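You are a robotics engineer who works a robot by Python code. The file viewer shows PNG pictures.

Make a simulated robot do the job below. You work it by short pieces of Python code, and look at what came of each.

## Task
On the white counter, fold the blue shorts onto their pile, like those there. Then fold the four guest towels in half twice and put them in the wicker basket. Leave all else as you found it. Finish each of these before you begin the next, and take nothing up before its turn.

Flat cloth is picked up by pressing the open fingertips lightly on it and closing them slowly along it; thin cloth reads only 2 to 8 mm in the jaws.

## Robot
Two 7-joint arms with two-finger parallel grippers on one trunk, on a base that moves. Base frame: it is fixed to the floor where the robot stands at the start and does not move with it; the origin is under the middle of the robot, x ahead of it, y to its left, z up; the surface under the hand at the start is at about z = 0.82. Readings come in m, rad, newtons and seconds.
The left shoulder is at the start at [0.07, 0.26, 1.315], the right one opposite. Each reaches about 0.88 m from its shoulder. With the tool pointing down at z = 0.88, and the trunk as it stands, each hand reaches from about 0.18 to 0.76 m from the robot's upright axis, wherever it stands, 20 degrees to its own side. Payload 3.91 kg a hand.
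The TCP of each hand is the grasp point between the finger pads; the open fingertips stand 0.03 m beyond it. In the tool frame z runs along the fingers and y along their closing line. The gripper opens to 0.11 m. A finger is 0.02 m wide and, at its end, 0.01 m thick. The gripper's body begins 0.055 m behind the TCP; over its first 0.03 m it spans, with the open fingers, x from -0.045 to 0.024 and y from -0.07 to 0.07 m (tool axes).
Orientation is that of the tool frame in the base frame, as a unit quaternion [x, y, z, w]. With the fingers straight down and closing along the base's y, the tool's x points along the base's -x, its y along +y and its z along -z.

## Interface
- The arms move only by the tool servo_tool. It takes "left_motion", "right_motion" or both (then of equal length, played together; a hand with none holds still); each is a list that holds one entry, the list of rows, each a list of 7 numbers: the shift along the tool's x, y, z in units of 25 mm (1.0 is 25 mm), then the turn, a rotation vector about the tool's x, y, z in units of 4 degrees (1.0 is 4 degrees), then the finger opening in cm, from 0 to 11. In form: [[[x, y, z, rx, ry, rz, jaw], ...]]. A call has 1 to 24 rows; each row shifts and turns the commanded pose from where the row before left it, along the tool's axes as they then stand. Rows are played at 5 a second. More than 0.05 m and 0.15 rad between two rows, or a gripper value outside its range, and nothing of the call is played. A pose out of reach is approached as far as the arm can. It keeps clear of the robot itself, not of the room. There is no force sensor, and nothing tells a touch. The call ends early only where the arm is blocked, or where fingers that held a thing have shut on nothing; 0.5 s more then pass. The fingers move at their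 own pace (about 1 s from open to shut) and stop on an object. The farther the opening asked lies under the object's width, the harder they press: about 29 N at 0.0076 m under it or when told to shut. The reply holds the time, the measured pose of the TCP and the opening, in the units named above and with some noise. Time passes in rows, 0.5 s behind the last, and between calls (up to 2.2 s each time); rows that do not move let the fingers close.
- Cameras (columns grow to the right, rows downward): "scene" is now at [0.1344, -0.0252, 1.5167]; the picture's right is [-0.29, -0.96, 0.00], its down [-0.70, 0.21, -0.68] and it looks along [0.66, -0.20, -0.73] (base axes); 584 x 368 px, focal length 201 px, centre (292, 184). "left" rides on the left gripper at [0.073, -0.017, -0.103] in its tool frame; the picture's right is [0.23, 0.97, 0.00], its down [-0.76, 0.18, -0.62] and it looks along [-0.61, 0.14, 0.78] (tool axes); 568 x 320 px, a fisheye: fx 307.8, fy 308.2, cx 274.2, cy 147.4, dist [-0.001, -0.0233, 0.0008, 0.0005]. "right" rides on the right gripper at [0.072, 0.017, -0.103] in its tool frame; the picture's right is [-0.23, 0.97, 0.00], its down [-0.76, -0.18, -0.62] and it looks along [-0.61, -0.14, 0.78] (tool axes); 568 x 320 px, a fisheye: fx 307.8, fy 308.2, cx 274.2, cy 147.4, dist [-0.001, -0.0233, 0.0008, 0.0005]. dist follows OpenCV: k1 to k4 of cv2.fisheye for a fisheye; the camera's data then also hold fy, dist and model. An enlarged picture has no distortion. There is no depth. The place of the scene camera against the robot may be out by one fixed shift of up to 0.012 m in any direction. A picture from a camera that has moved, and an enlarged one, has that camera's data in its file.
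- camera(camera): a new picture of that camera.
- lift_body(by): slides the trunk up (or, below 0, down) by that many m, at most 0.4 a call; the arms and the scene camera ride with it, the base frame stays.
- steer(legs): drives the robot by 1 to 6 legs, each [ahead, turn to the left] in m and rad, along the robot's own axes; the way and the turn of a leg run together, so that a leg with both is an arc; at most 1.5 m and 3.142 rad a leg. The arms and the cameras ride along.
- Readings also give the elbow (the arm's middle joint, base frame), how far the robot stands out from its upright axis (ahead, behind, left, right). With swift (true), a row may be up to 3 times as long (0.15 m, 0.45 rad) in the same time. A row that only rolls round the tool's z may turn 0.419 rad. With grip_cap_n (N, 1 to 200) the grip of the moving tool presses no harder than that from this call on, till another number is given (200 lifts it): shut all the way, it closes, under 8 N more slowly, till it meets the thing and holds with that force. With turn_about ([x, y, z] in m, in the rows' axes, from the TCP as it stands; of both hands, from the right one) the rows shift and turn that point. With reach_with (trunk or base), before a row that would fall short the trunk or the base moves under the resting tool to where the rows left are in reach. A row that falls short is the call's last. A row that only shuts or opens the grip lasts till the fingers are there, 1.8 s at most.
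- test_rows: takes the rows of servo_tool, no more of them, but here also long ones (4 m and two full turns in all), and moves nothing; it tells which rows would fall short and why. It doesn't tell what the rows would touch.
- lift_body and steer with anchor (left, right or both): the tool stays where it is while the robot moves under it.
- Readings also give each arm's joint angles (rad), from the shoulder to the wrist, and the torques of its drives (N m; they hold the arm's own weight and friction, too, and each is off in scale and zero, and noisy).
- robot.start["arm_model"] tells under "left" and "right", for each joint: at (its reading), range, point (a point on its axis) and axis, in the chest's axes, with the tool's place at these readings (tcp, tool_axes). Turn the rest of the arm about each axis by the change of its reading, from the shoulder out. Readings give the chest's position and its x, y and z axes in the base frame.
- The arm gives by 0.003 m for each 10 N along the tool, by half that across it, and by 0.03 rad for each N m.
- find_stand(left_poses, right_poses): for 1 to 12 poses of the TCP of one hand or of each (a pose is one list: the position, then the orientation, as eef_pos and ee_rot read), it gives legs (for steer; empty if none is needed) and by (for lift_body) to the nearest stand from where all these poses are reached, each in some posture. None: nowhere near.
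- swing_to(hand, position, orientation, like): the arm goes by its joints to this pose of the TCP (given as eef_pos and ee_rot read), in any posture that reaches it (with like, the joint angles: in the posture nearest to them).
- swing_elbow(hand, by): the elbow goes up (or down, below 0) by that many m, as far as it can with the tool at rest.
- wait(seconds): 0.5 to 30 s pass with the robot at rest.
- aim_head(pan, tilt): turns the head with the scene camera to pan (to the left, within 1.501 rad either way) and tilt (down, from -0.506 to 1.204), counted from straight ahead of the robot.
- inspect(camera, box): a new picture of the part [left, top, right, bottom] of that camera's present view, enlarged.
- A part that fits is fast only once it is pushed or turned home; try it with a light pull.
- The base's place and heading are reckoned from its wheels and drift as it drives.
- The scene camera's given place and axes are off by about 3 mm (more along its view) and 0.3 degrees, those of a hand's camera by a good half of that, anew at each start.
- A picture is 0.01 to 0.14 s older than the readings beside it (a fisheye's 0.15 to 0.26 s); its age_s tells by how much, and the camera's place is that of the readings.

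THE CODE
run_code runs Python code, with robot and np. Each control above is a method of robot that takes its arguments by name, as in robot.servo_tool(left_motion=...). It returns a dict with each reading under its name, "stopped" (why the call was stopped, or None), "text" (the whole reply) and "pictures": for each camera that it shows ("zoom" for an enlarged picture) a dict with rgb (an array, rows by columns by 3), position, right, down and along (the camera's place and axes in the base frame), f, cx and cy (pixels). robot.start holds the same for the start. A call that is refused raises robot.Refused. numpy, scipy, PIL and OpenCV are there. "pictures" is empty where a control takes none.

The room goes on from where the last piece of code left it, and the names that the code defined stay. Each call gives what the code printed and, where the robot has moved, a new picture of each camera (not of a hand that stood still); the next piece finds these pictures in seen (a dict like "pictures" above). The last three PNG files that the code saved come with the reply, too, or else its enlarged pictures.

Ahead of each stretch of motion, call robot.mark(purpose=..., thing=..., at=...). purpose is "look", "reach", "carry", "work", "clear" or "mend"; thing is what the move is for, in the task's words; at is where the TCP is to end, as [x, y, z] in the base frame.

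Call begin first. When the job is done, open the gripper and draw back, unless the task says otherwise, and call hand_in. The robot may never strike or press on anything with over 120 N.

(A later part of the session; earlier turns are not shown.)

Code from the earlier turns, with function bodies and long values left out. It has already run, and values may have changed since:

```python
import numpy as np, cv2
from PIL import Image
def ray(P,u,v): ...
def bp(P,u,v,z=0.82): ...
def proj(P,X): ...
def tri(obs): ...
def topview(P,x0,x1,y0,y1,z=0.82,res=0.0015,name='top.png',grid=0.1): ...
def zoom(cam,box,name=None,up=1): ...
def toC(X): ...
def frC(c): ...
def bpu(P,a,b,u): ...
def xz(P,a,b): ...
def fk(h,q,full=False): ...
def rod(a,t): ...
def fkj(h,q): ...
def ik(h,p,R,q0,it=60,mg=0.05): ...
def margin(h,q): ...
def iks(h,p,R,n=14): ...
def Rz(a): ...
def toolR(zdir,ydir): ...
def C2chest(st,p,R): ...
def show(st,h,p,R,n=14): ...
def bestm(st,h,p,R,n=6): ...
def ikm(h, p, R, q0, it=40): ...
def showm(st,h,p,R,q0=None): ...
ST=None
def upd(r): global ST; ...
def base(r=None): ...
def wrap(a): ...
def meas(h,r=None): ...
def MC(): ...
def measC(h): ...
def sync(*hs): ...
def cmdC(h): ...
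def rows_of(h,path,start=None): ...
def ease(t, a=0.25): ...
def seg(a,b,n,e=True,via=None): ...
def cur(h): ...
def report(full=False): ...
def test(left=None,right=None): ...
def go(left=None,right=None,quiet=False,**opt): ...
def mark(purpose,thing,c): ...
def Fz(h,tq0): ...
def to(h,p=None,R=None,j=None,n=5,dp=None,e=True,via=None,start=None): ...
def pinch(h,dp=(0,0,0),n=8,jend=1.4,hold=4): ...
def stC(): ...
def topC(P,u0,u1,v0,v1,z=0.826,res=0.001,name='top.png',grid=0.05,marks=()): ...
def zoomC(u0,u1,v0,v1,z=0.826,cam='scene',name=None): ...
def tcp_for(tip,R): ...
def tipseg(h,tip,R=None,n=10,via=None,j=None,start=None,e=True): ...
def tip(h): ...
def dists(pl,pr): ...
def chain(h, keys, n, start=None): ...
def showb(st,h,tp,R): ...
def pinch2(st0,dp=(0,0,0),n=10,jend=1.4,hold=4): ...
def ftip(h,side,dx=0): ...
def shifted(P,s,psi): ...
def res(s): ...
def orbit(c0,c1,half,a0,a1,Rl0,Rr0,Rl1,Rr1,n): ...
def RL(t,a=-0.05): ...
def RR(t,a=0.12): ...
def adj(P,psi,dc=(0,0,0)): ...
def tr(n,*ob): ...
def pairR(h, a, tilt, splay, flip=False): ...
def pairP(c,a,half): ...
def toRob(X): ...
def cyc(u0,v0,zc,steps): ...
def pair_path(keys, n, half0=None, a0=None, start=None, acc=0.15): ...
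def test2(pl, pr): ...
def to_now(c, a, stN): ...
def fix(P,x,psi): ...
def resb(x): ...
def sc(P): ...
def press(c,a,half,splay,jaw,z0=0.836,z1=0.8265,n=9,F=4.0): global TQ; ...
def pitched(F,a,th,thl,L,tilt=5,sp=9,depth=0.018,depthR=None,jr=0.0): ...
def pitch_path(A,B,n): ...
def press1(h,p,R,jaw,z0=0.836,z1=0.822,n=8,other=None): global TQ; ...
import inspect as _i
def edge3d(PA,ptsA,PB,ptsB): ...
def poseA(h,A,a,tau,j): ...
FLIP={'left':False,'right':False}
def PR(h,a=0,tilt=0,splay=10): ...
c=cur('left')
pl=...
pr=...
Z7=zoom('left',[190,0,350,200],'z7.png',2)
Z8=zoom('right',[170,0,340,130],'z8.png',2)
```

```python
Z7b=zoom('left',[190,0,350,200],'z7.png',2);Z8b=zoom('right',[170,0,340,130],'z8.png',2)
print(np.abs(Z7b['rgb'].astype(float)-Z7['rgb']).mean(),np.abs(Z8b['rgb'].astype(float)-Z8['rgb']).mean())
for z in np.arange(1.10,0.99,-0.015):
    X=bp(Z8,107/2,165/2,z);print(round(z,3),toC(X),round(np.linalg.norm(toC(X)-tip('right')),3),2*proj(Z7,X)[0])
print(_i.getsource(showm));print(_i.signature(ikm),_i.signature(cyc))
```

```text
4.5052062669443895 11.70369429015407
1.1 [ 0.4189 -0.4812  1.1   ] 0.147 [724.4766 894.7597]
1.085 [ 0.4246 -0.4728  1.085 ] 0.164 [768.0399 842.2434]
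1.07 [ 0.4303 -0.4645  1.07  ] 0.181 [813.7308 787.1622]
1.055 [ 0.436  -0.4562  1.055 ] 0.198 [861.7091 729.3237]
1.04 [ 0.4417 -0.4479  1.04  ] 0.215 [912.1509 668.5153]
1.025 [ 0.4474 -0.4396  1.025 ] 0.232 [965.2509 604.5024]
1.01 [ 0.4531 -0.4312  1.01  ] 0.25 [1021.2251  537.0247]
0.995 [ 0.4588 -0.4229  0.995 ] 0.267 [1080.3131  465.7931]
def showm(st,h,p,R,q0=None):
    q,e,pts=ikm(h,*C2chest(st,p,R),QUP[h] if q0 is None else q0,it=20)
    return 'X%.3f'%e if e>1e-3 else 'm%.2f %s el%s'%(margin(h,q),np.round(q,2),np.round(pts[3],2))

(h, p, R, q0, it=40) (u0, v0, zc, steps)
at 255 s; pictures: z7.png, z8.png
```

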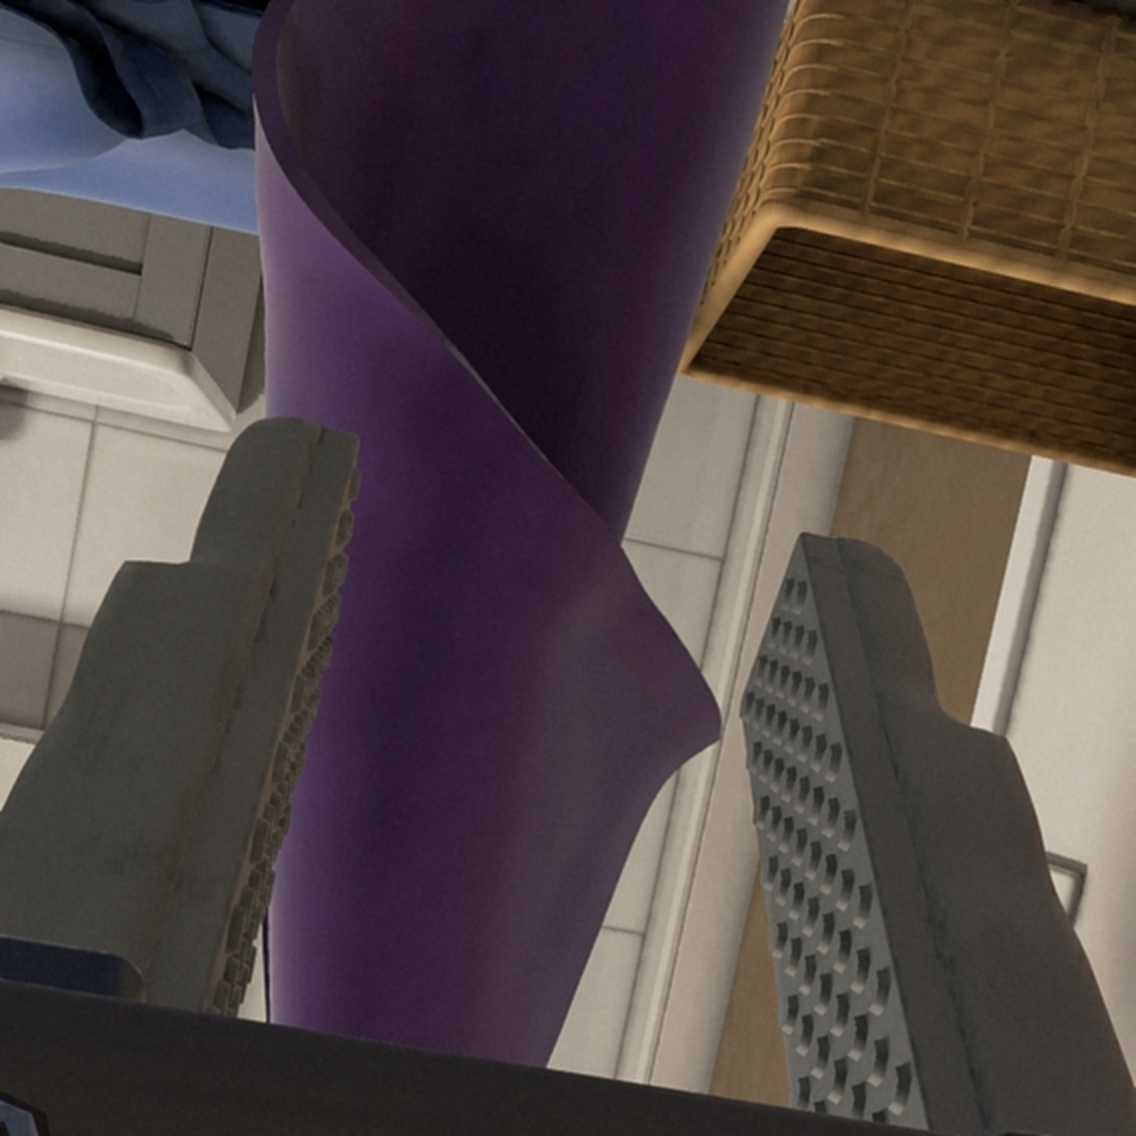

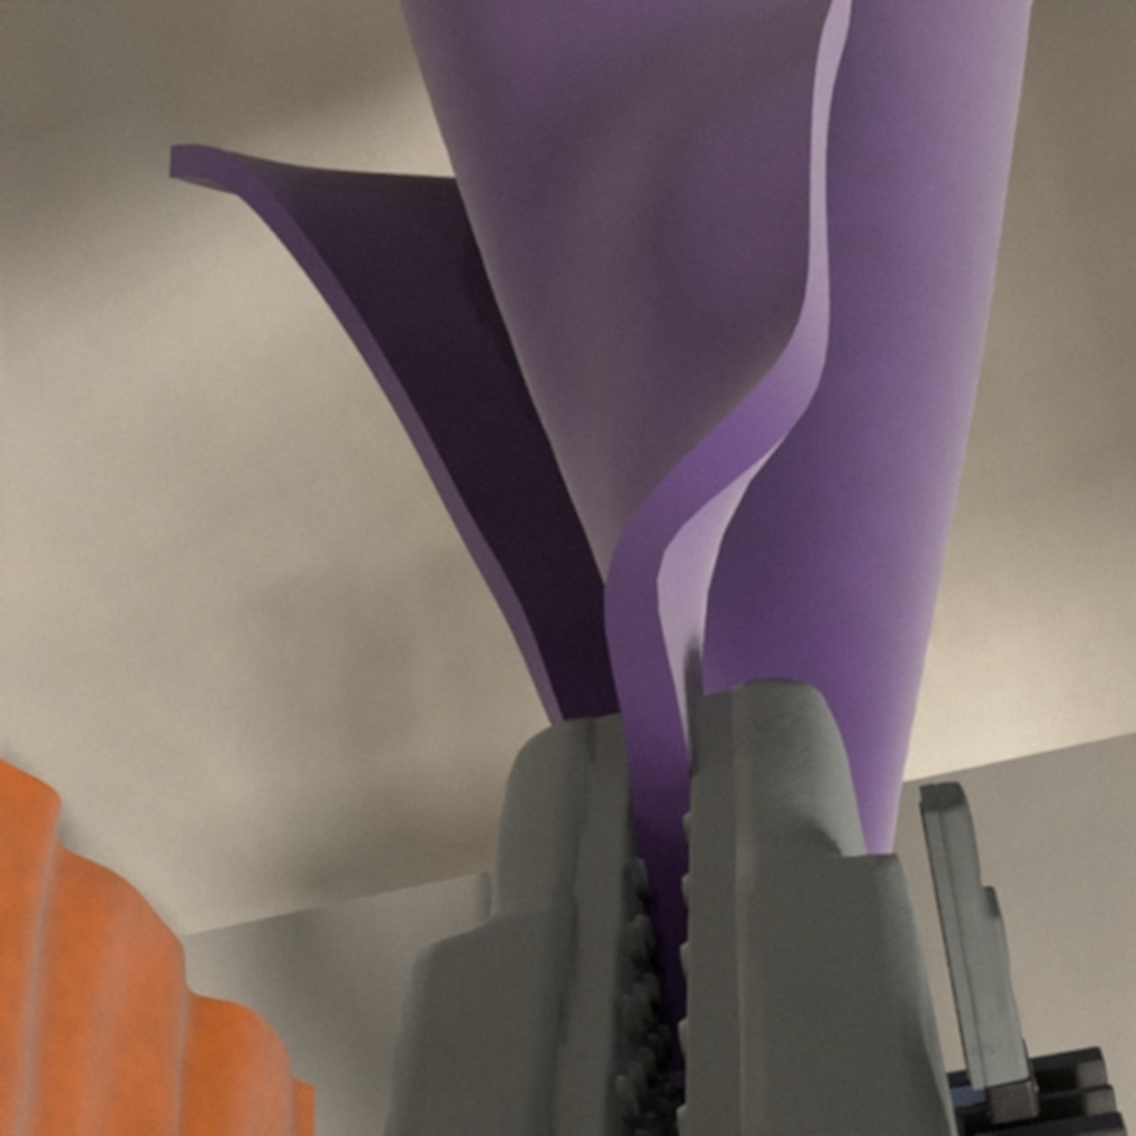

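```python
st=stC();qR=np.array(ST['right_joint angles']);qL=np.array(ST['left_joint angles'])
for a in (50,60,70,80):
    for g in ([0.27,-0.52,1.19],[0.33,-0.50,1.19],[0.30,-0.56,1.19]):
        R=PR('right',a,0,22);print(a,g,showm(st,'right',np.array(g)-0.03*R[:,2],R,qR))
for a in (-20,-35,-50):
    for g in ([0.265,-0.46,1.02],[0.325,-0.44,1.02]):
        R=PR('left',a,0,65);print('L',a,g,showm(st,'left',np.array(g)-0.03*R[:,2],R,qL))
p=tipseg('right',[0.30,-0.52,1.19],PR('right',65,0,22),n=14);test(right=p)
```

```text
50 [0.27, -0.52, 1.19] m0.47 [ 2.12  0.33 -1.81  2.05 -0.88  0.61  1.22] el[ 0.39 -0.36  0.19]
50 [0.33, -0.5, 1.19] m0.56 [ 2.12  0.26 -1.9   1.79 -0.9   0.71  1.03] el[ 0.39 -0.33  0.19]
50 [0.3, -0.56, 1.19] m0.49 [ 2.13  0.43 -1.86  2.02 -0.93  0.65  1.07] el[ 0.38 -0.39  0.18]
60 [0.27, -0.52, 1.19] m0.52 [ 2.13  0.29 -1.84  1.99 -0.89  0.68  1.02] el[ 0.39 -0.34  0.19]
60 [0.33, -0.5, 1.19] m0.54 [ 2.13  0.21 -1.93  1.73 -0.93  0.79  0.82] el[ 0.4  -0.31  0.19]
60 [0.3, -0.56, 1.19] m0.53 [ 2.15  0.38 -1.91  1.97 -0.93  0.73  0.88] el[ 0.38 -0.37  0.19]
70 [0.27, -0.52, 1.19] m0.56 [ 2.15  0.24 -1.88  1.94 -0.9   0.76  0.83] el[ 0.39 -0.32  0.2 ]
70 [0.33, -0.5, 1.19] m0.52 [ 2.15  0.15 -1.98  1.68 -0.94  0.86  0.62] el[ 0.39 -0.29  0.2 ]
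70 [0.3, -0.56, 1.19] m0.52 [ 2.17  0.33 -1.95  1.92 -0.94  0.79  0.69] el[ 0.38 -0.35  0.2 ]
80 [0.27, -0.52, 1.19] m0.55 [ 2.18  0.19 -1.91  1.9  -0.91  0.82  0.64] el[ 0.39 -0.3   0.21]
80 [0.33, -0.5, 1.19] m0.49 [ 2.17  0.09 -2.03  1.62 -0.95  0.94  0.42] el[ 0.39 -0.27  0.2 ]
80 [0.3, -0.56, 1.19] m0.51 [ 2.19  0.27 -1.99  1.88 -0.96  0.85  0.5 ] el[ 0.38 -0.33  0.21]
L -20 [0.265, -0.46, 1.02] m0.70 [ 1.25  0.63 -1.61  1.81 -0.69  0.6   0.76] el[ 0.38  0.46 -0.1 ]
L -20 [0.325, -0.44, 1.02] m0.77 [ 1.34  0.56 -1.7   1.57 -0.69  0.79  0.68] el[ 0.4   0.44 -0.08]
L -35 [0.265, -0.46, 1.02] m0.70 [ 1.39  0.47 -1.79  1.62 -0.76  0.87  0.57] el[ 0.41  0.41 -0.07]
L -35 [0.325, -0.44, 1.02] m0.63 [ 1.48  0.37 -1.94  1.34 -0.74  1.09  0.47] el[ 0.43  0.37 -0.04]
L -50 [0.265, -0.46, 1.02] m0.55 [ 1.52  0.26 -2.01  1.43 -0.82  1.13  0.32] el[ 0.44  0.33 -0.03]
L -50 [0.325, -0.44, 1.02] m0.33 [ 1.58  0.13 -2.24  1.13 -0.71  1.41  0.26] el[ 0.45  0.28 -0.01]
every row is in reach
at 258 s; pictures: scene
```

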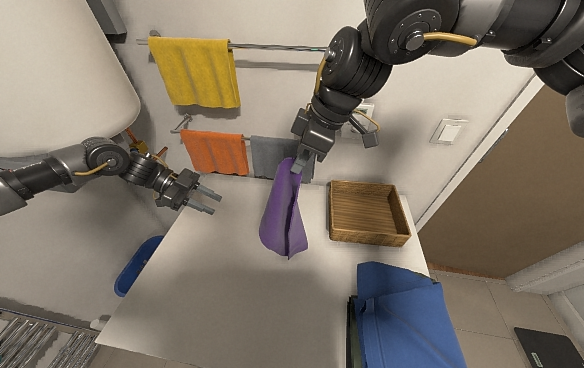

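```python
mark('mend','purple guest towel',[0.295,-0.33,1.06])
pr=chain('right',[([0.33,-0.505,1.228],PR('right',70,0,22),0,0.7),([0.325,-0.51,1.185],PR('right',90,0,22),0,0.3)],20)
pl=tipseg('left',[0.295,-0.35,1.045],PR('left',-5,0,68),n=20,j=4.5)
if test2(pl,pr):
    go(pl,pr);robot.wait(seconds=1.5)
    Z4=zoom('scene',[235,160,330,280],'z4.png',2)
    Z7=zoom('left',[170,0,370,200],'z7.png',2)
    Z8=zoom('right',[130,0,340,150],'z8.png',2)
```

```text
every row is in reach
left C [ 0.2979 -0.3218  1.0559] err mm [ 0.5  0.5 -0.3] rot 0.5 open 0.045 q [ 1.17  0.92 -1.46  1.83 -0.67  0.68  0.79] el [0.09 0.03 1.22]
right C [ 0.3365 -0.5087  1.2134] err mm [0.3 1.3 0.6] rot 0.2 open 0.003 q [ 2.11  0.07 -1.93  1.58 -1.19  0.91  0.14] el [ 0.33 -0.74  1.5 ]
t 262.0 chest z 1.3193 stopped None
at 264 s; pictures: scene, right, left, z4.png, z7.png, z8.png
```

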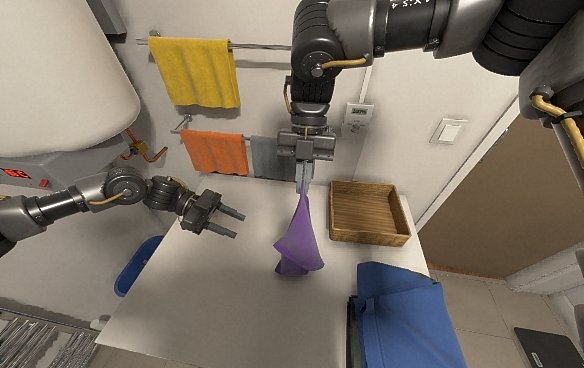

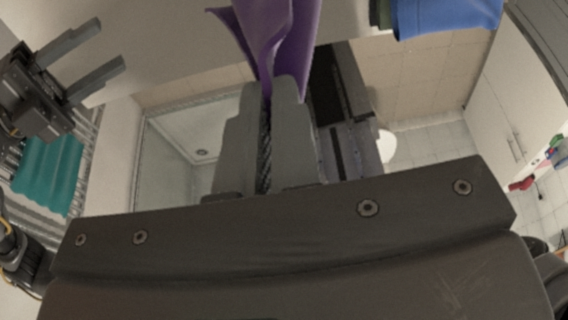

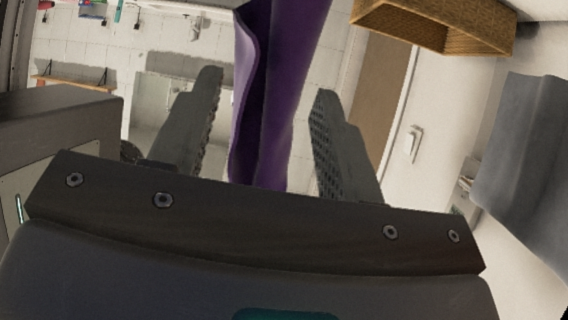

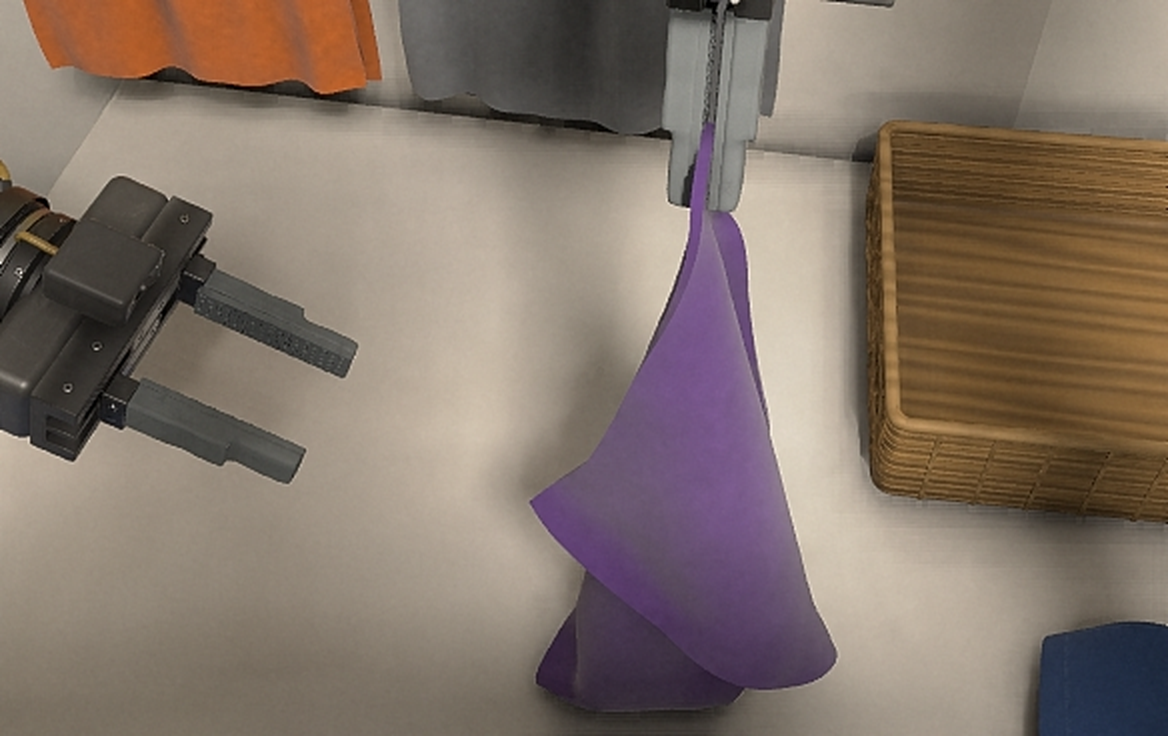

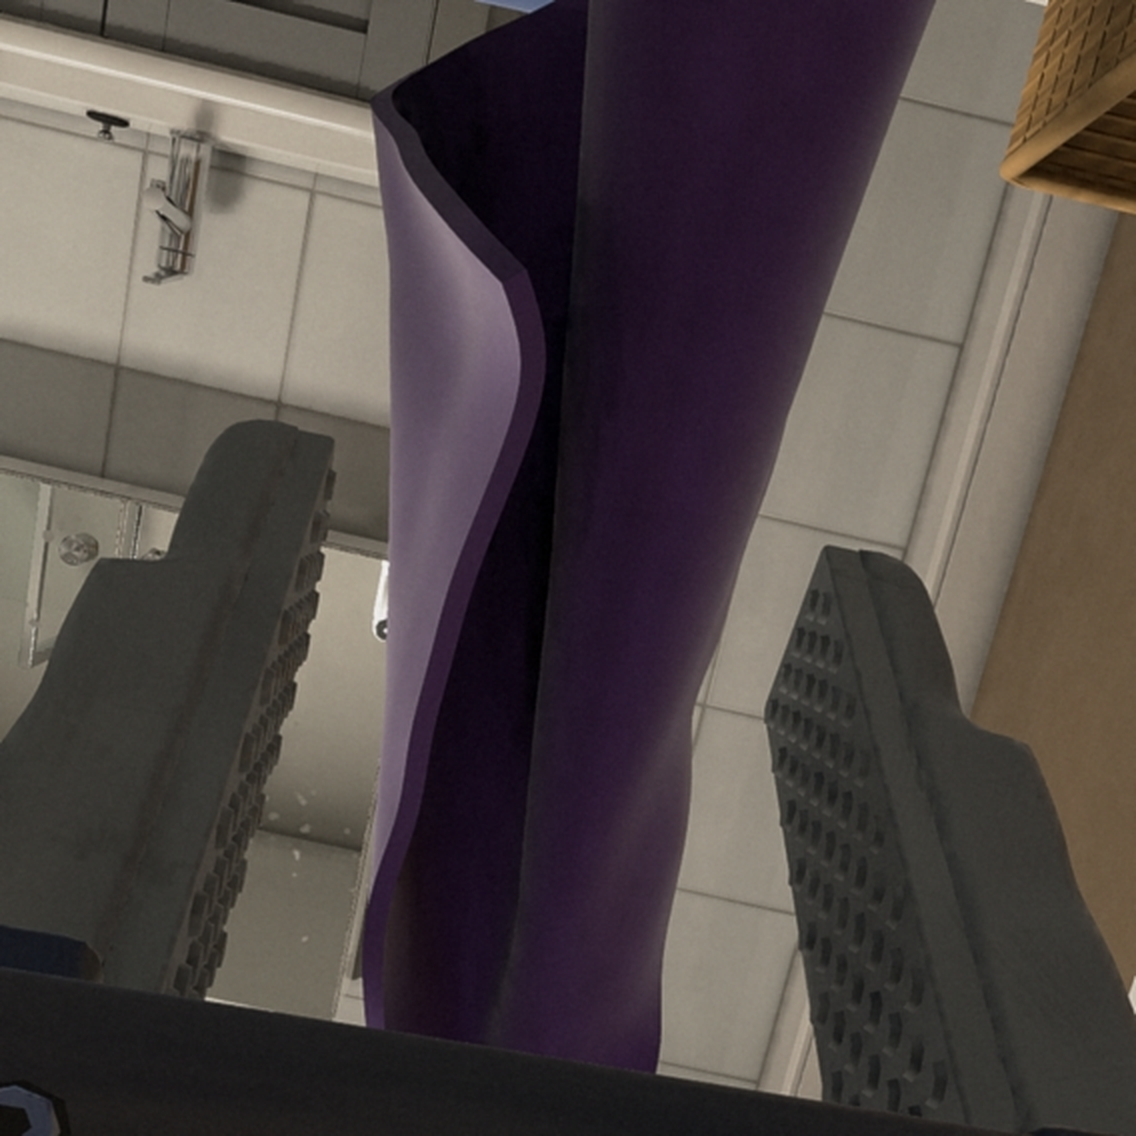

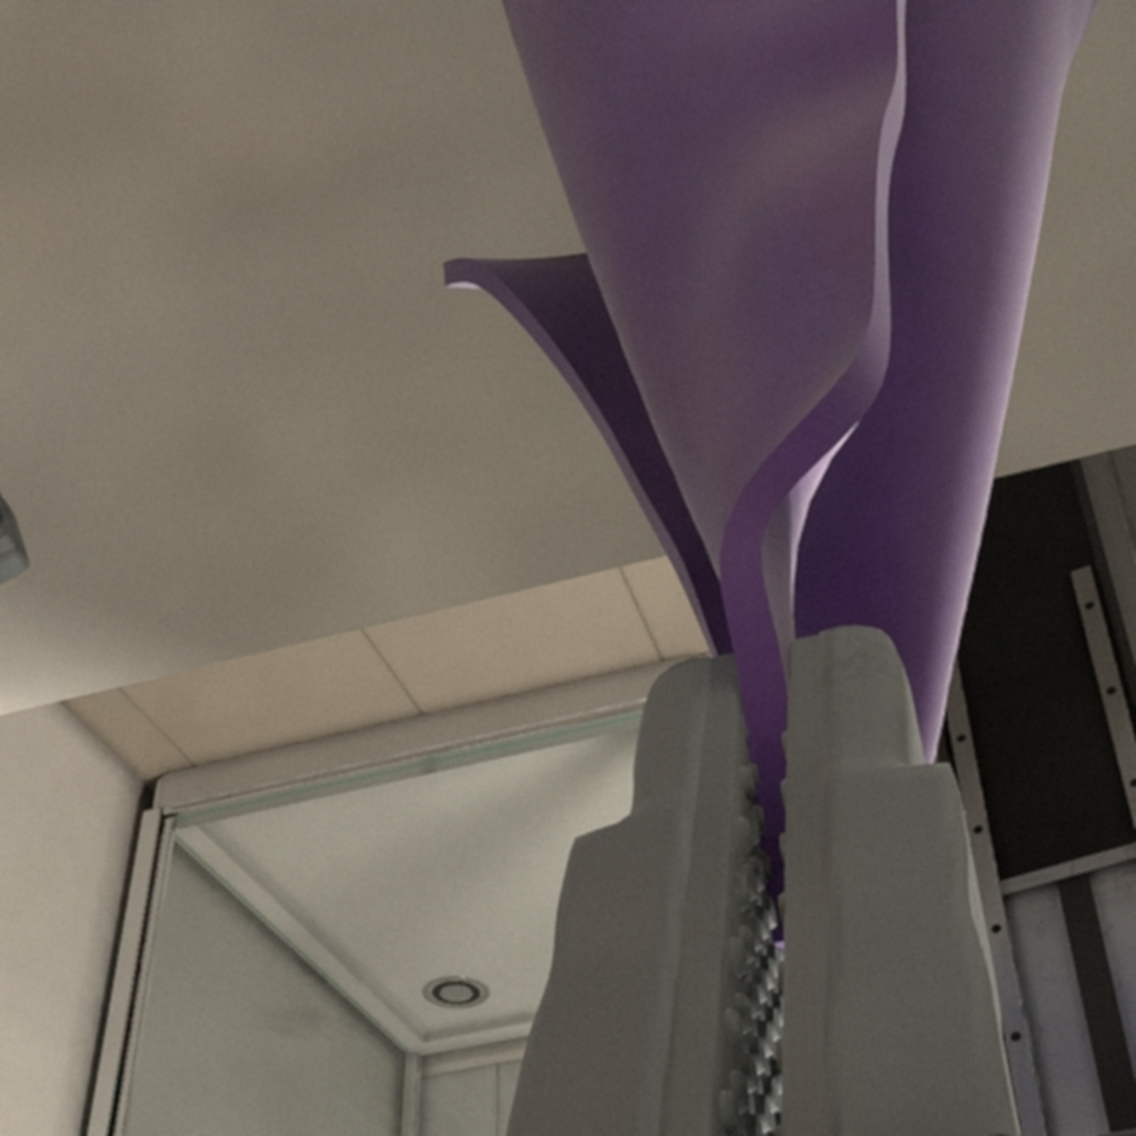

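```python
Z4s=sc(Z4)
D2=tr('D2',(Z4s,530,502),(Z7,515,275),(Z8,444,273))
print('end edge');edge3d(Z4s,[(555,483),(585,462),(610,425),(645,360)],Z7,[(515,275),(530,320),(533,370),(515,440),(470,560),(435,680),(408,810),(375,930)])
print('side edge');edge3d(Z4s,[(548,530),(585,570),(630,605),(680,655)],Z7,[(515,275),(470,228),(415,160),(385,100)])
Z7b=zoom('left',[170,0,370,200],'z7.png',2);print(np.abs(Z7b['rgb'].astype(float)-Z7['rgb']).mean())
```

```text
D2 [ 0.2797 -0.442   1.0133] [(-1.8, 5.1), (12.7, 10.5), (1.1, -0.1)]
end edge
(555, 483) (np.float64(0.1), array([ 0.2771, -0.4574,  1.0491]))
(585, 462) (np.float64(0.2), array([ 0.2735, -0.4719,  1.0772]))
(610, 425) (np.float64(0.1), array([ 0.272 , -0.483 ,  1.1109]))
(645, 360) (np.float64(33.400000000000006), array([ 0.2751, -0.496 ,  1.1412]))
side edge
(548, 530) (np.float64(0.0), array([ 0.2744, -0.4528,  1.0104]))
(585, 570) (np.float64(0.0), array([ 0.2626, -0.4717,  1.0022]))
(630, 605) (np.float64(0.1), array([ 0.2534, -0.4934,  0.9949]))
(680, 655) (np.float64(0.2), array([ 0.2406, -0.5177,  0.9817]))
3.7232216656748
at 264 s; pictures: z7.png
```

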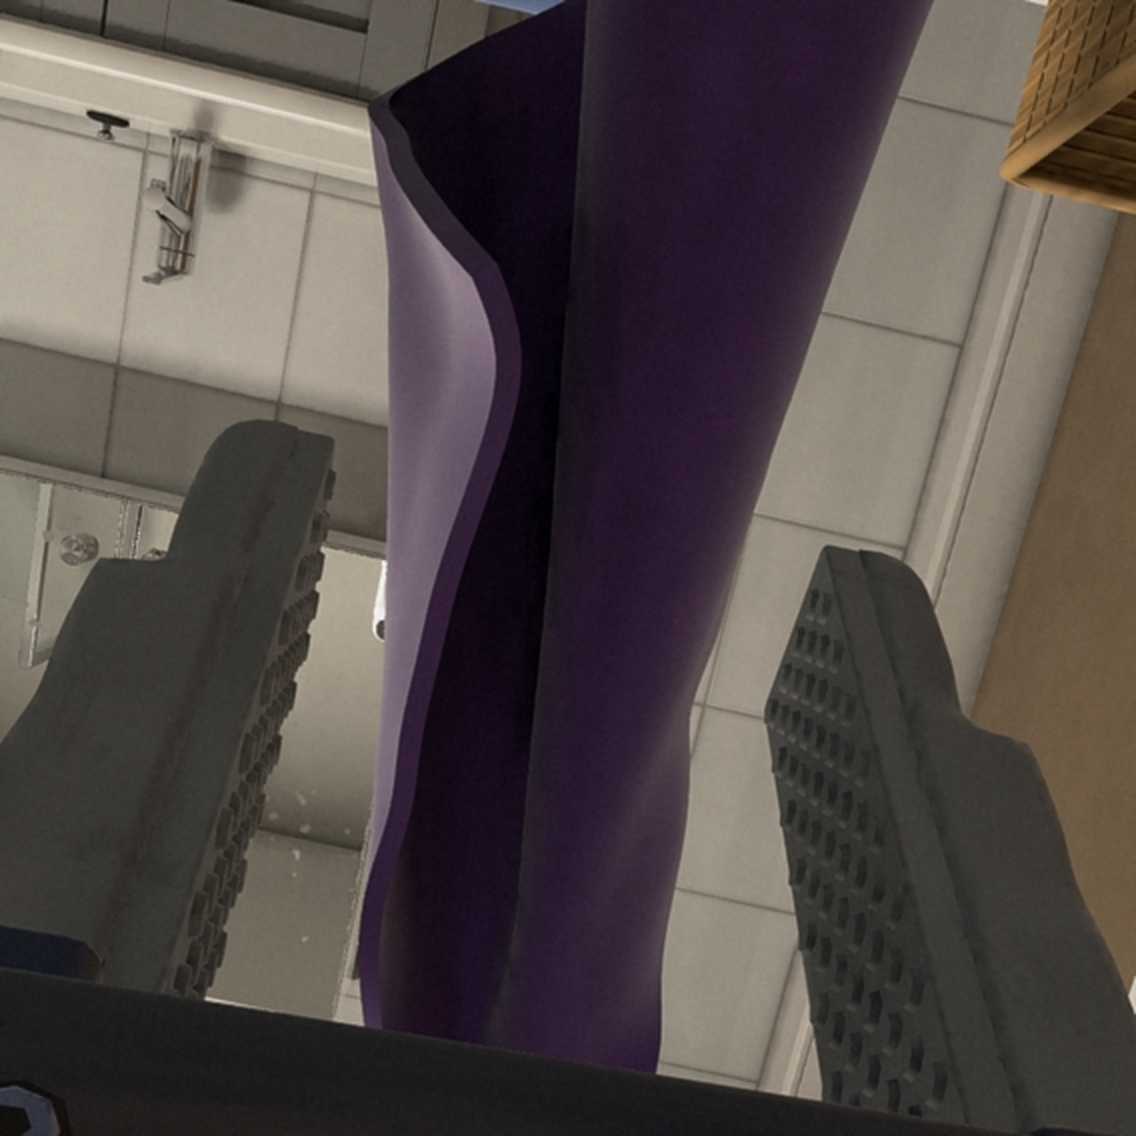

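```python
Rg=PR('left',-20,0,85);zax=Rg[:,2];tg=np.array([0.269,-0.469,1.023])
mark('mend','purple guest towel',tg-0.03*zax)
p=tipseg('left',tg,Rg,n=10,j=3.5,via=tg-0.075*zax);p+=[(p[-1][0],Rg,0.0)]
t=test(left=p)
if 'every row' in t['text']:
    go(left=p)
    Z4=zoom('scene',[235,160,330,280],'z4.png',2)
```

```text
every row is in reach
left C [ 0.2794 -0.4407  1.026 ] err mm [0.2 0.2 0.4] rot 0.1 open 0.003 q [ 1.05  0.61 -1.52  1.63 -0.58  0.89  0.67] el [ 0.16 -0.05  1.16]
right C [ 0.3366 -0.5088  1.2135] err mm [0.3 1.2 0.7] rot 0.2 open 0.003 q [ 2.1   0.07 -1.93  1.58 -1.19  0.91  0.14] el [ 0.33 -0.74  1.5 ]
t 267.2 chest z 1.3198 stopped None
at 267 s; pictures: scene, left, z4.png
```

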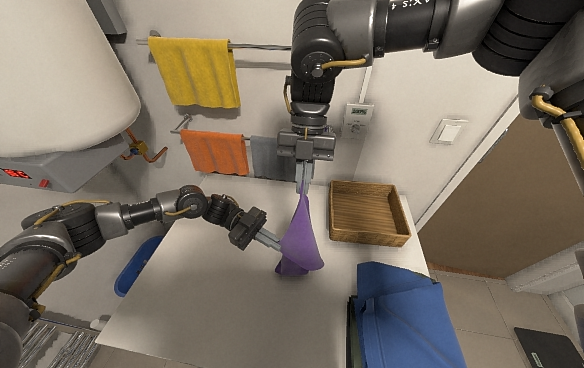

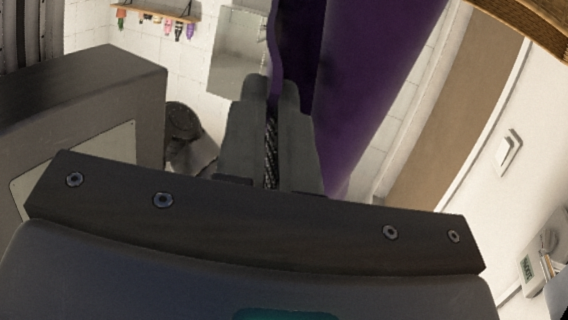

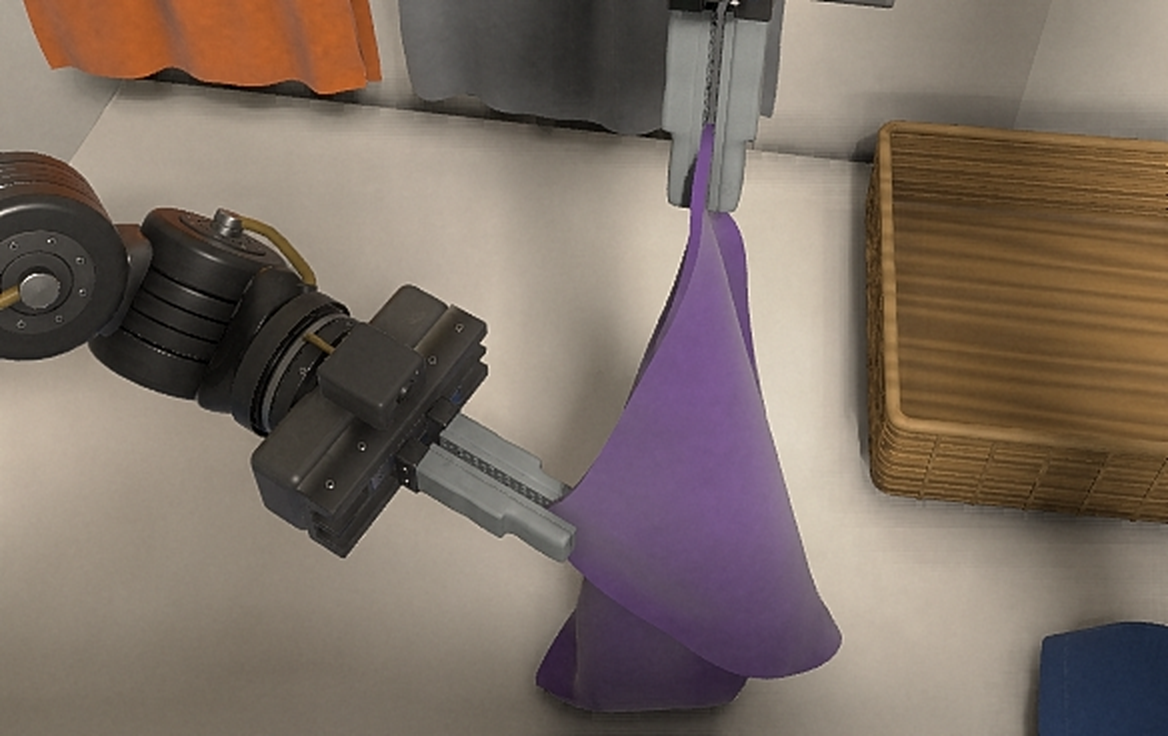

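```python
mark('mend','purple guest towel',[0.23,-0.445,1.25])
pl=chain('left',[([0.262,-0.405,1.095],PR('left',-12,0,62),0,1),([0.243,-0.362,1.17],PR('left',-4,0,38),0,1),([0.225,-0.347,1.225],PR('left',0,0,22),0,1)],20)
pr=chain('right',[([0.30,-0.52,1.225],PR('right',58,0,30),0,1),([0.26,-0.535,1.23],PR('right',26,0,40),0,1),([0.225,-0.543,1.229],PR('right',0,0,48),0,1)],20)
print(np.round([np.linalg.norm(a[0]+0.03*a[1][:,2]-b[0]-0.03*b[1][:,2]) for a,b in zip(pl,pr)],3))
if test2(pl,pr):
    go(pl,pr);robot.wait(seconds=1.0)
    Z4=zoom('scene',[170,160,390,330],'z4.png',2)
```

```text
Traceback (most recent call last):
  File "code106", line 2, in <module>
    pl=chain('left',[([0.262,-0.405,1.095],PR('left',-12,0,62),0,1),([0.243,-0.362,1.17],PR('left',-4,0,38),0,1),([0.225,-0.347,1.225],PR('left',0,0,22),0,1)],20)
  File "code41", line 10, in chain
    t=np.r_[0,np.cumsum(w)];t/=t[-1]
                            ^^^^^^^^
numpy._core._exceptions._UFuncOutputCastingError: Cannot cast ufunc 'divide' output from dtype('float64') to dtype('int64') with casting rule 'same_kind'
at 267 s; pictures: none, as the robot has not moved
```

```python
pl=chain('left',[([0.262,-0.405,1.095],PR('left',-12,0,62),0,1.),([0.243,-0.362,1.17],PR('left',-4,0,38),0,1.),([0.225,-0.347,1.225],PR('left',0,0,22),0,1.)],20)
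pr=chain('right',[([0.30,-0.52,1.225],PR('right',58,0,30),0,1.),([0.26,-0.535,1.23],PR('right',26,0,40),0,1.),([0.225,-0.543,1.229],PR('right',0,0,48),0,1.)],20)
dd=np.array([np.linalg.norm(a[0]+0.03*a[1][:,2]-b[0]-0.03*b[1][:,2]) for a,b in zip(pl,pr)]);print(np.round(dd,3))
if dd.max()<0.2 and test2(pl,pr):
    go(pl,pr);robot.wait(seconds=1.0)
    Z4=zoom('scene',[170,160,390,330],'z4.png',2)
```

```text
[0.176 0.177 0.177 0.178 0.179 0.179 0.178 0.177 0.177 0.178 0.18  0.182 0.184 0.186 0.189 0.191 0.194 0.195 0.196 0.196]
right hand would fall short: row 18, 19 (row 18: joint 4 at its end (1 is at the shoulder); short by 0.006 m and 0.052 rad; the last pose is in reach with the trunk moved by -0.1 m; with reach_with the robot looks for a place from which the rows are in reach)
at 269 s; pictures: scene
```

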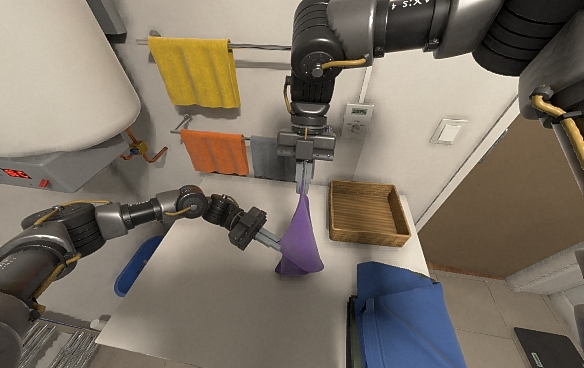

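```python
mark('mend','purple guest towel',[0.265,-0.43,1.25])
pl=chain('left',[([0.268,-0.400,1.095],PR('left',-12,0,62),0,1.),([0.266,-0.352,1.17],PR('left',-4,0,38),0,1.),([0.265,-0.332,1.22],PR('left',0,0,22),0,1.)],20)
pr=chain('right',[([0.312,-0.515,1.222],PR('right',58,0,30),0,1.),([0.287,-0.524,1.225],PR('right',26,0,40),0,1.),([0.265,-0.528,1.224],PR('right',0,0,46),0,1.)],20)
dd=np.array([np.linalg.norm(a[0]+0.03*a[1][:,2]-b[0]-0.03*b[1][:,2]) for a,b in zip(pl,pr)]);print(np.round(dd,3))
if dd.max()<0.2 and test2(pl,pr):
    go(pl,pr);robot.wait(seconds=1.0)
    Z4=zoom('scene',[170,160,390,330],'z4.png',2)
```

```text
[0.176 0.177 0.177 0.178 0.179 0.179 0.177 0.176 0.175 0.176 0.178 0.18  0.182 0.185 0.188 0.19  0.193 0.195 0.196 0.196]
every row is in reach
left C [ 0.2663 -0.3206  1.2479] err mm [1.3 0.1 0.1] rot 0.4 open 0.0029 q [ 2.03  0.74 -1.54  2.18 -1.22  0.56  1.47] el [ 0.14 -0.01  1.45]
right C [ 0.2655 -0.5488  1.2454] err mm [0.5 0.8 0.6] rot 0.3 open 0.003 q [ 1.83  0.69 -1.37  2.48 -0.92  0.02  2.14] el [ 0.33 -0.96  1.41]
t 273.5 chest z 1.3194 stopped None
at 275 s; pictures: scene, right, left, z4.png
```

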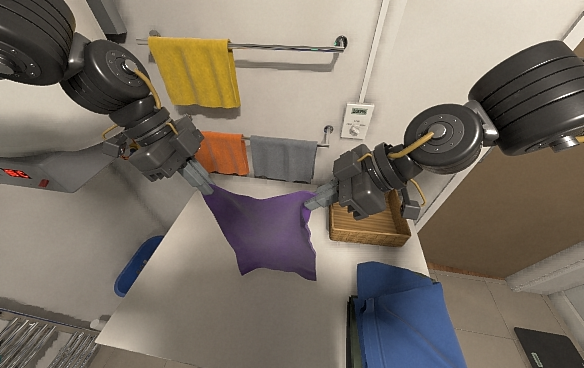

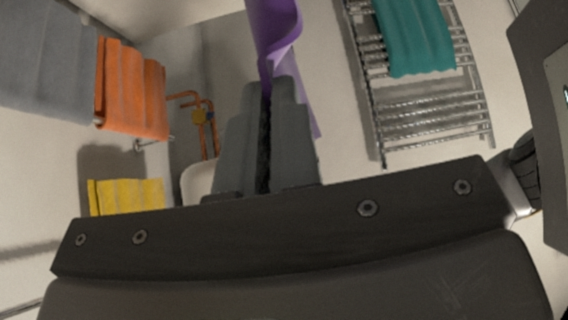

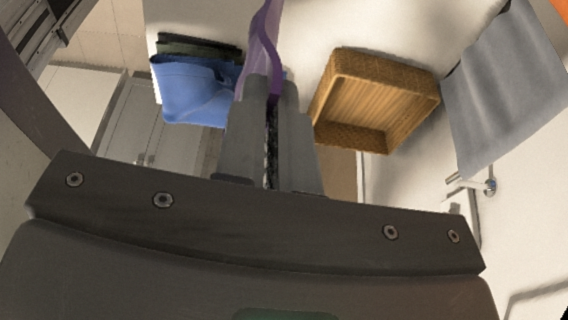

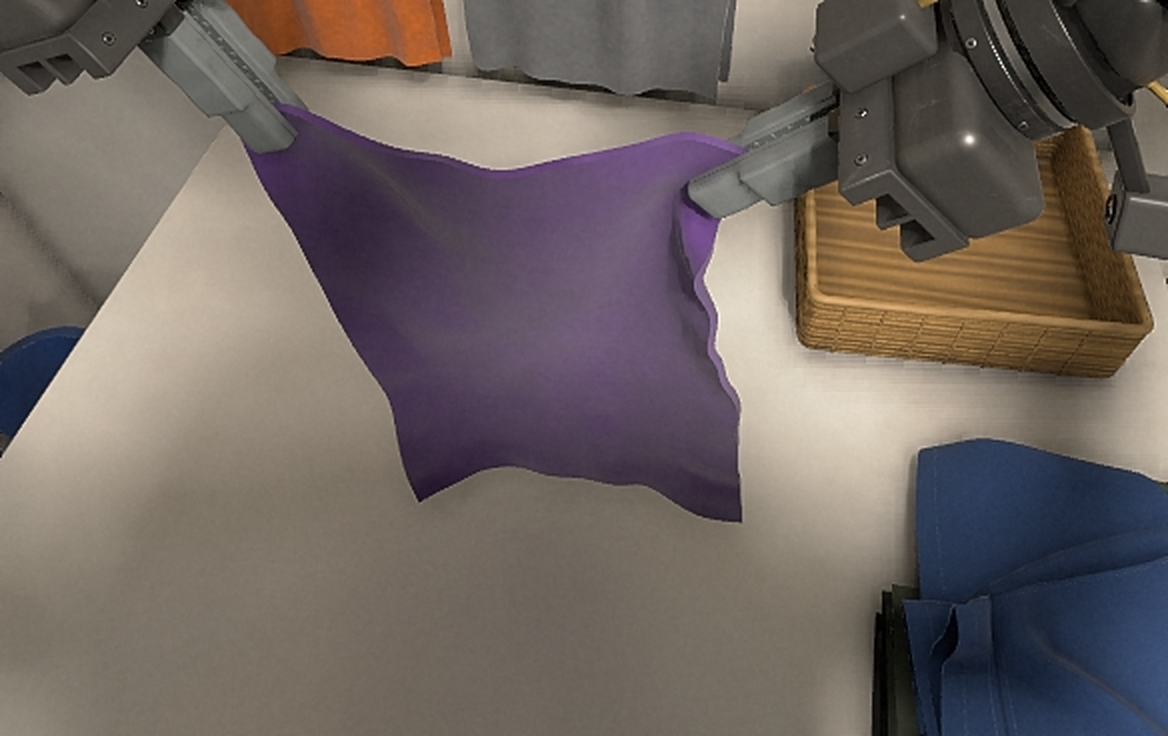

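```python
def duo(keys,n,start=None,sp=(22,54)):
    # keys: (centre,a,half,tilt,jaw,weight); own splay for each hand
    out=[]
    for i,h in enumerate(('left','right')):
        out.append(chain(h,[(pairP(k[0],k[1],k[2])[i],PR(h,k[1],k[3],sp[i]),k[4],float(k[5])) for k in keys],n,start=None if start is None else start[i]))
    return out
mark('work','purple guest towel',[0.46,-0.43,1.03])
vc=-0.43
pl,pr=duo([([0.272,vc,1.182],0,0.101,0,0,.045),([0.315,vc,1.135],0,0.102,-4,0,.064),([0.39,vc,1.07],0,0.102,-4,0,.1),([0.462,vc,1.0],0,0.102,5,0,.1)],20)
if test2(pl,pr):
    go(pl,pr)
    Z4=zoomC(0.2,0.55,-0.6,-0.25,z=0.86,name='z4.png')
    topC(sc(Z4),0.15,0.55,-0.62,-0.25,z=0.823,res=0.0005,name='top.png');
```

```text
every row is in reach
left C [ 0.4602 -0.3162  1.0275] err mm [ 0.7  0.6 -0.2] rot 0.4 open 0.0029 q [ 1.62  0.44 -1.85  1.4  -0.99  0.3   0.84] el [ 0.24 -0.1   1.33]
right C [ 0.4608 -0.555   1.018 ] err mm [0.3 1.3 0.4] rot 0.2 open 0.003 q [ 1.24  0.71 -1.54  1.71 -0.55  0.12  1.04] el [ 0.33 -0.97  1.22]
t 279.0 chest z 1.319 stopped None
at 279 s; pictures: scene, right, left, z4.png, top.png
```

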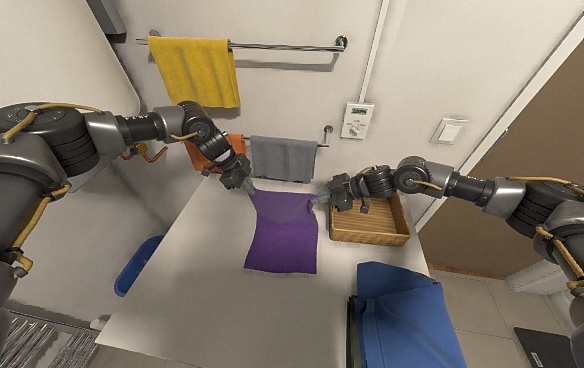

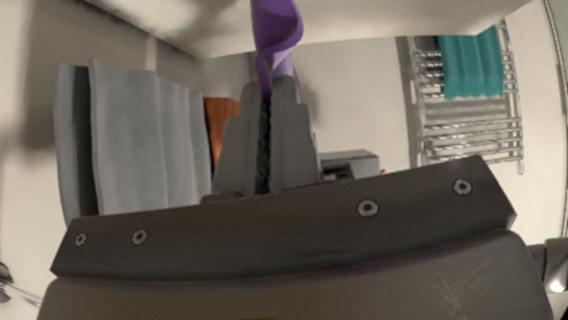

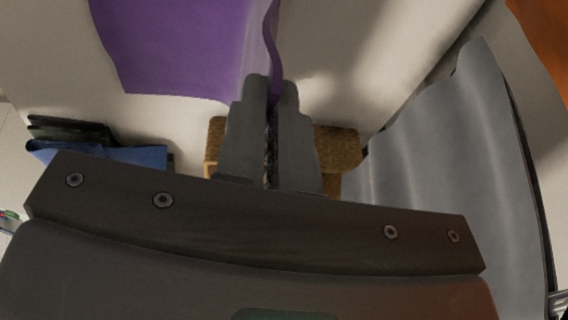

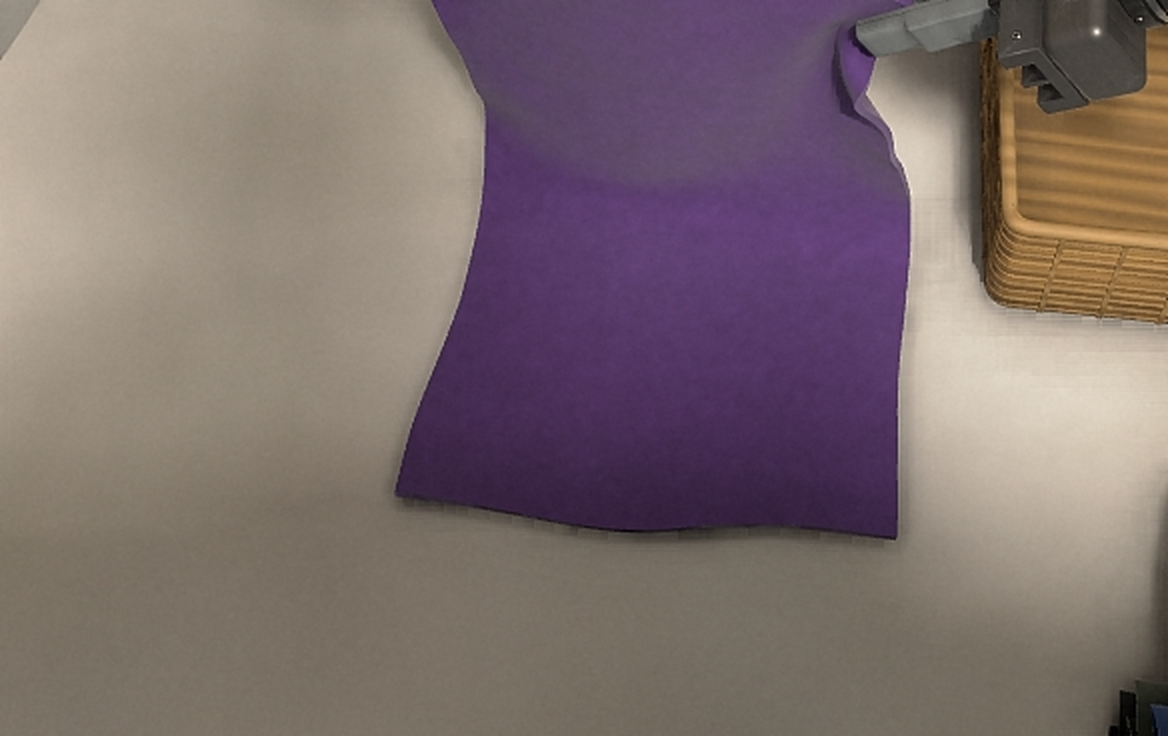

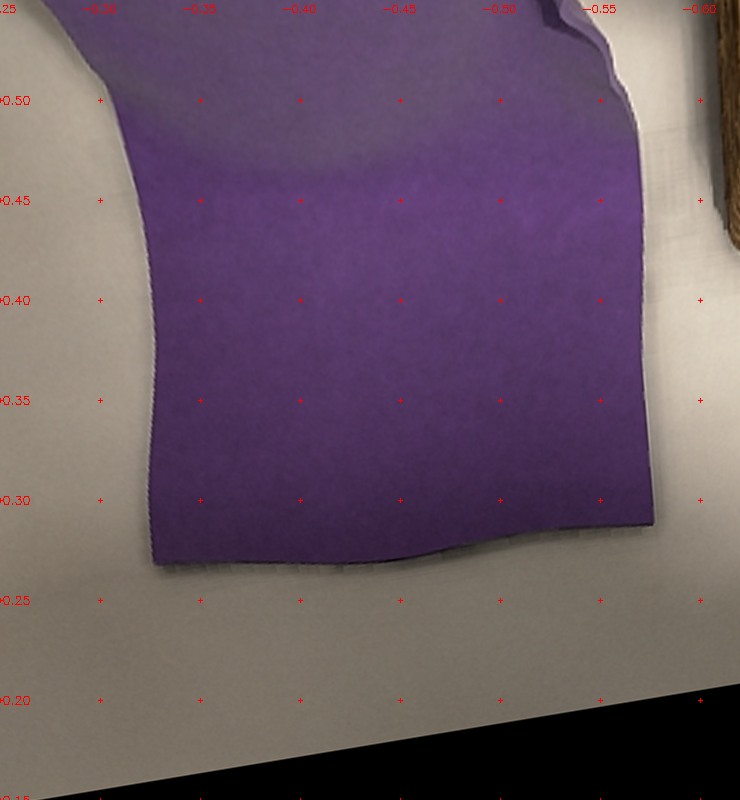

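```python
mark('work','purple guest towel',[0.29,-0.451,0.867])
pl,pr=duo([([0.412,-0.438,0.977],2,0.102,16,0,.056),([0.357,-0.446,0.922],4,0.103,28,0,.078),([0.322,-0.45,0.868],5,0.104,33,0,.064),([0.308,-0.451,0.842],5,0.104,33,0,.03)],16,sp=(20,20))
if test2(pl,pr):
    go(pl,pr)
    Z4=zoomC(0.2,0.52,-0.72,-0.28,z=0.83,name='z4.png')
    topC(sc(Z4),0.15,0.55,-0.72,-0.25,z=0.826,res=0.0005,name='top.png');
```

```text
every row is in reach
Traceback (most recent call last):
  File "code110", line 4, in <module>
    go(pl,pr)
    ~~^^^^^^^
  File "code14", line 49, in go
    assert np.linalg.norm(rr[:,3:6],axis=1).max()*d(4)<0.1499,('turn',h,np.linalg.norm(rr[:,3:6],axis=1).max()*d(4))
           ^^^^^^^^^^^^^^^^^^^^^^^^^^^^^^^^^^^^^^^^^^^^^^^^^^
AssertionError: ('turn', 'right', np.float64(0.18491428176481484))
at 279 s; pictures: scene
```

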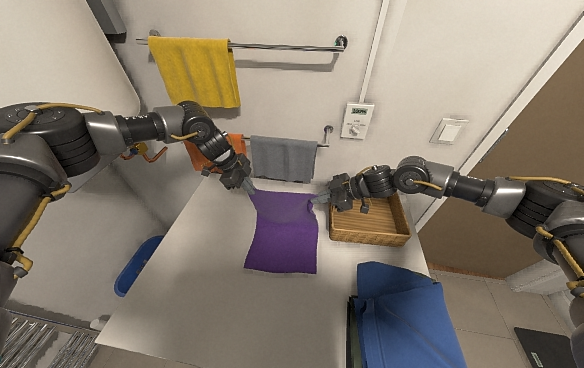

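```python
def duo(keys,n,start=None):
    # keys: (centre,a,half,tilt,(splayL,splayR),jaw,weight)
    return [chain(h,[(pairP(k[0],k[1],k[2])[i],PR(h,k[1],k[3],k[4][i]),k[5],float(k[6])) for k in keys],n,start=None if start is None else start[i]) for i,h in enumerate(('left','right'))]
pl,pr=duo([([0.412,-0.438,0.977],2,0.102,16,(21,38),0,.062),([0.357,-0.446,0.922],4,0.103,28,(20,24),0,.078),([0.322,-0.45,0.868],5,0.104,33,(20,20),0,.064),([0.308,-0.451,0.842],5,0.104,33,(20,20),0,.03)],17)
if test2(pl,pr):
    go(pl,pr)
    Z4=zoomC(0.2,0.52,-0.72,-0.28,z=0.83,name='z4.png')
    topC(sc(Z4),0.15,0.55,-0.72,-0.25,z=0.826,res=0.0005,name='top.png');
```

```text
every row is in reach
left C [ 0.2831 -0.3378  0.8652] err mm [ 0.3  0.7 -0.4] rot 0.4 open 0.0029 q [ 1.02  0.75 -1.92  2.08 -0.17 -0.84  0.38] el [ 0.12 -0.01  1.16]
right C [ 0.303  -0.5662  0.8659] err mm [ 0.4 -0.   0.3] rot 0.2 open 0.003 q [ 1.05  0.5  -1.99  2.09 -0.27 -1.17  0.74] el [ 0.32 -0.9   1.14]
t 283.1 chest z 1.3193 stopped None
at 283 s; pictures: scene, right, left, z4.png, top.png
```

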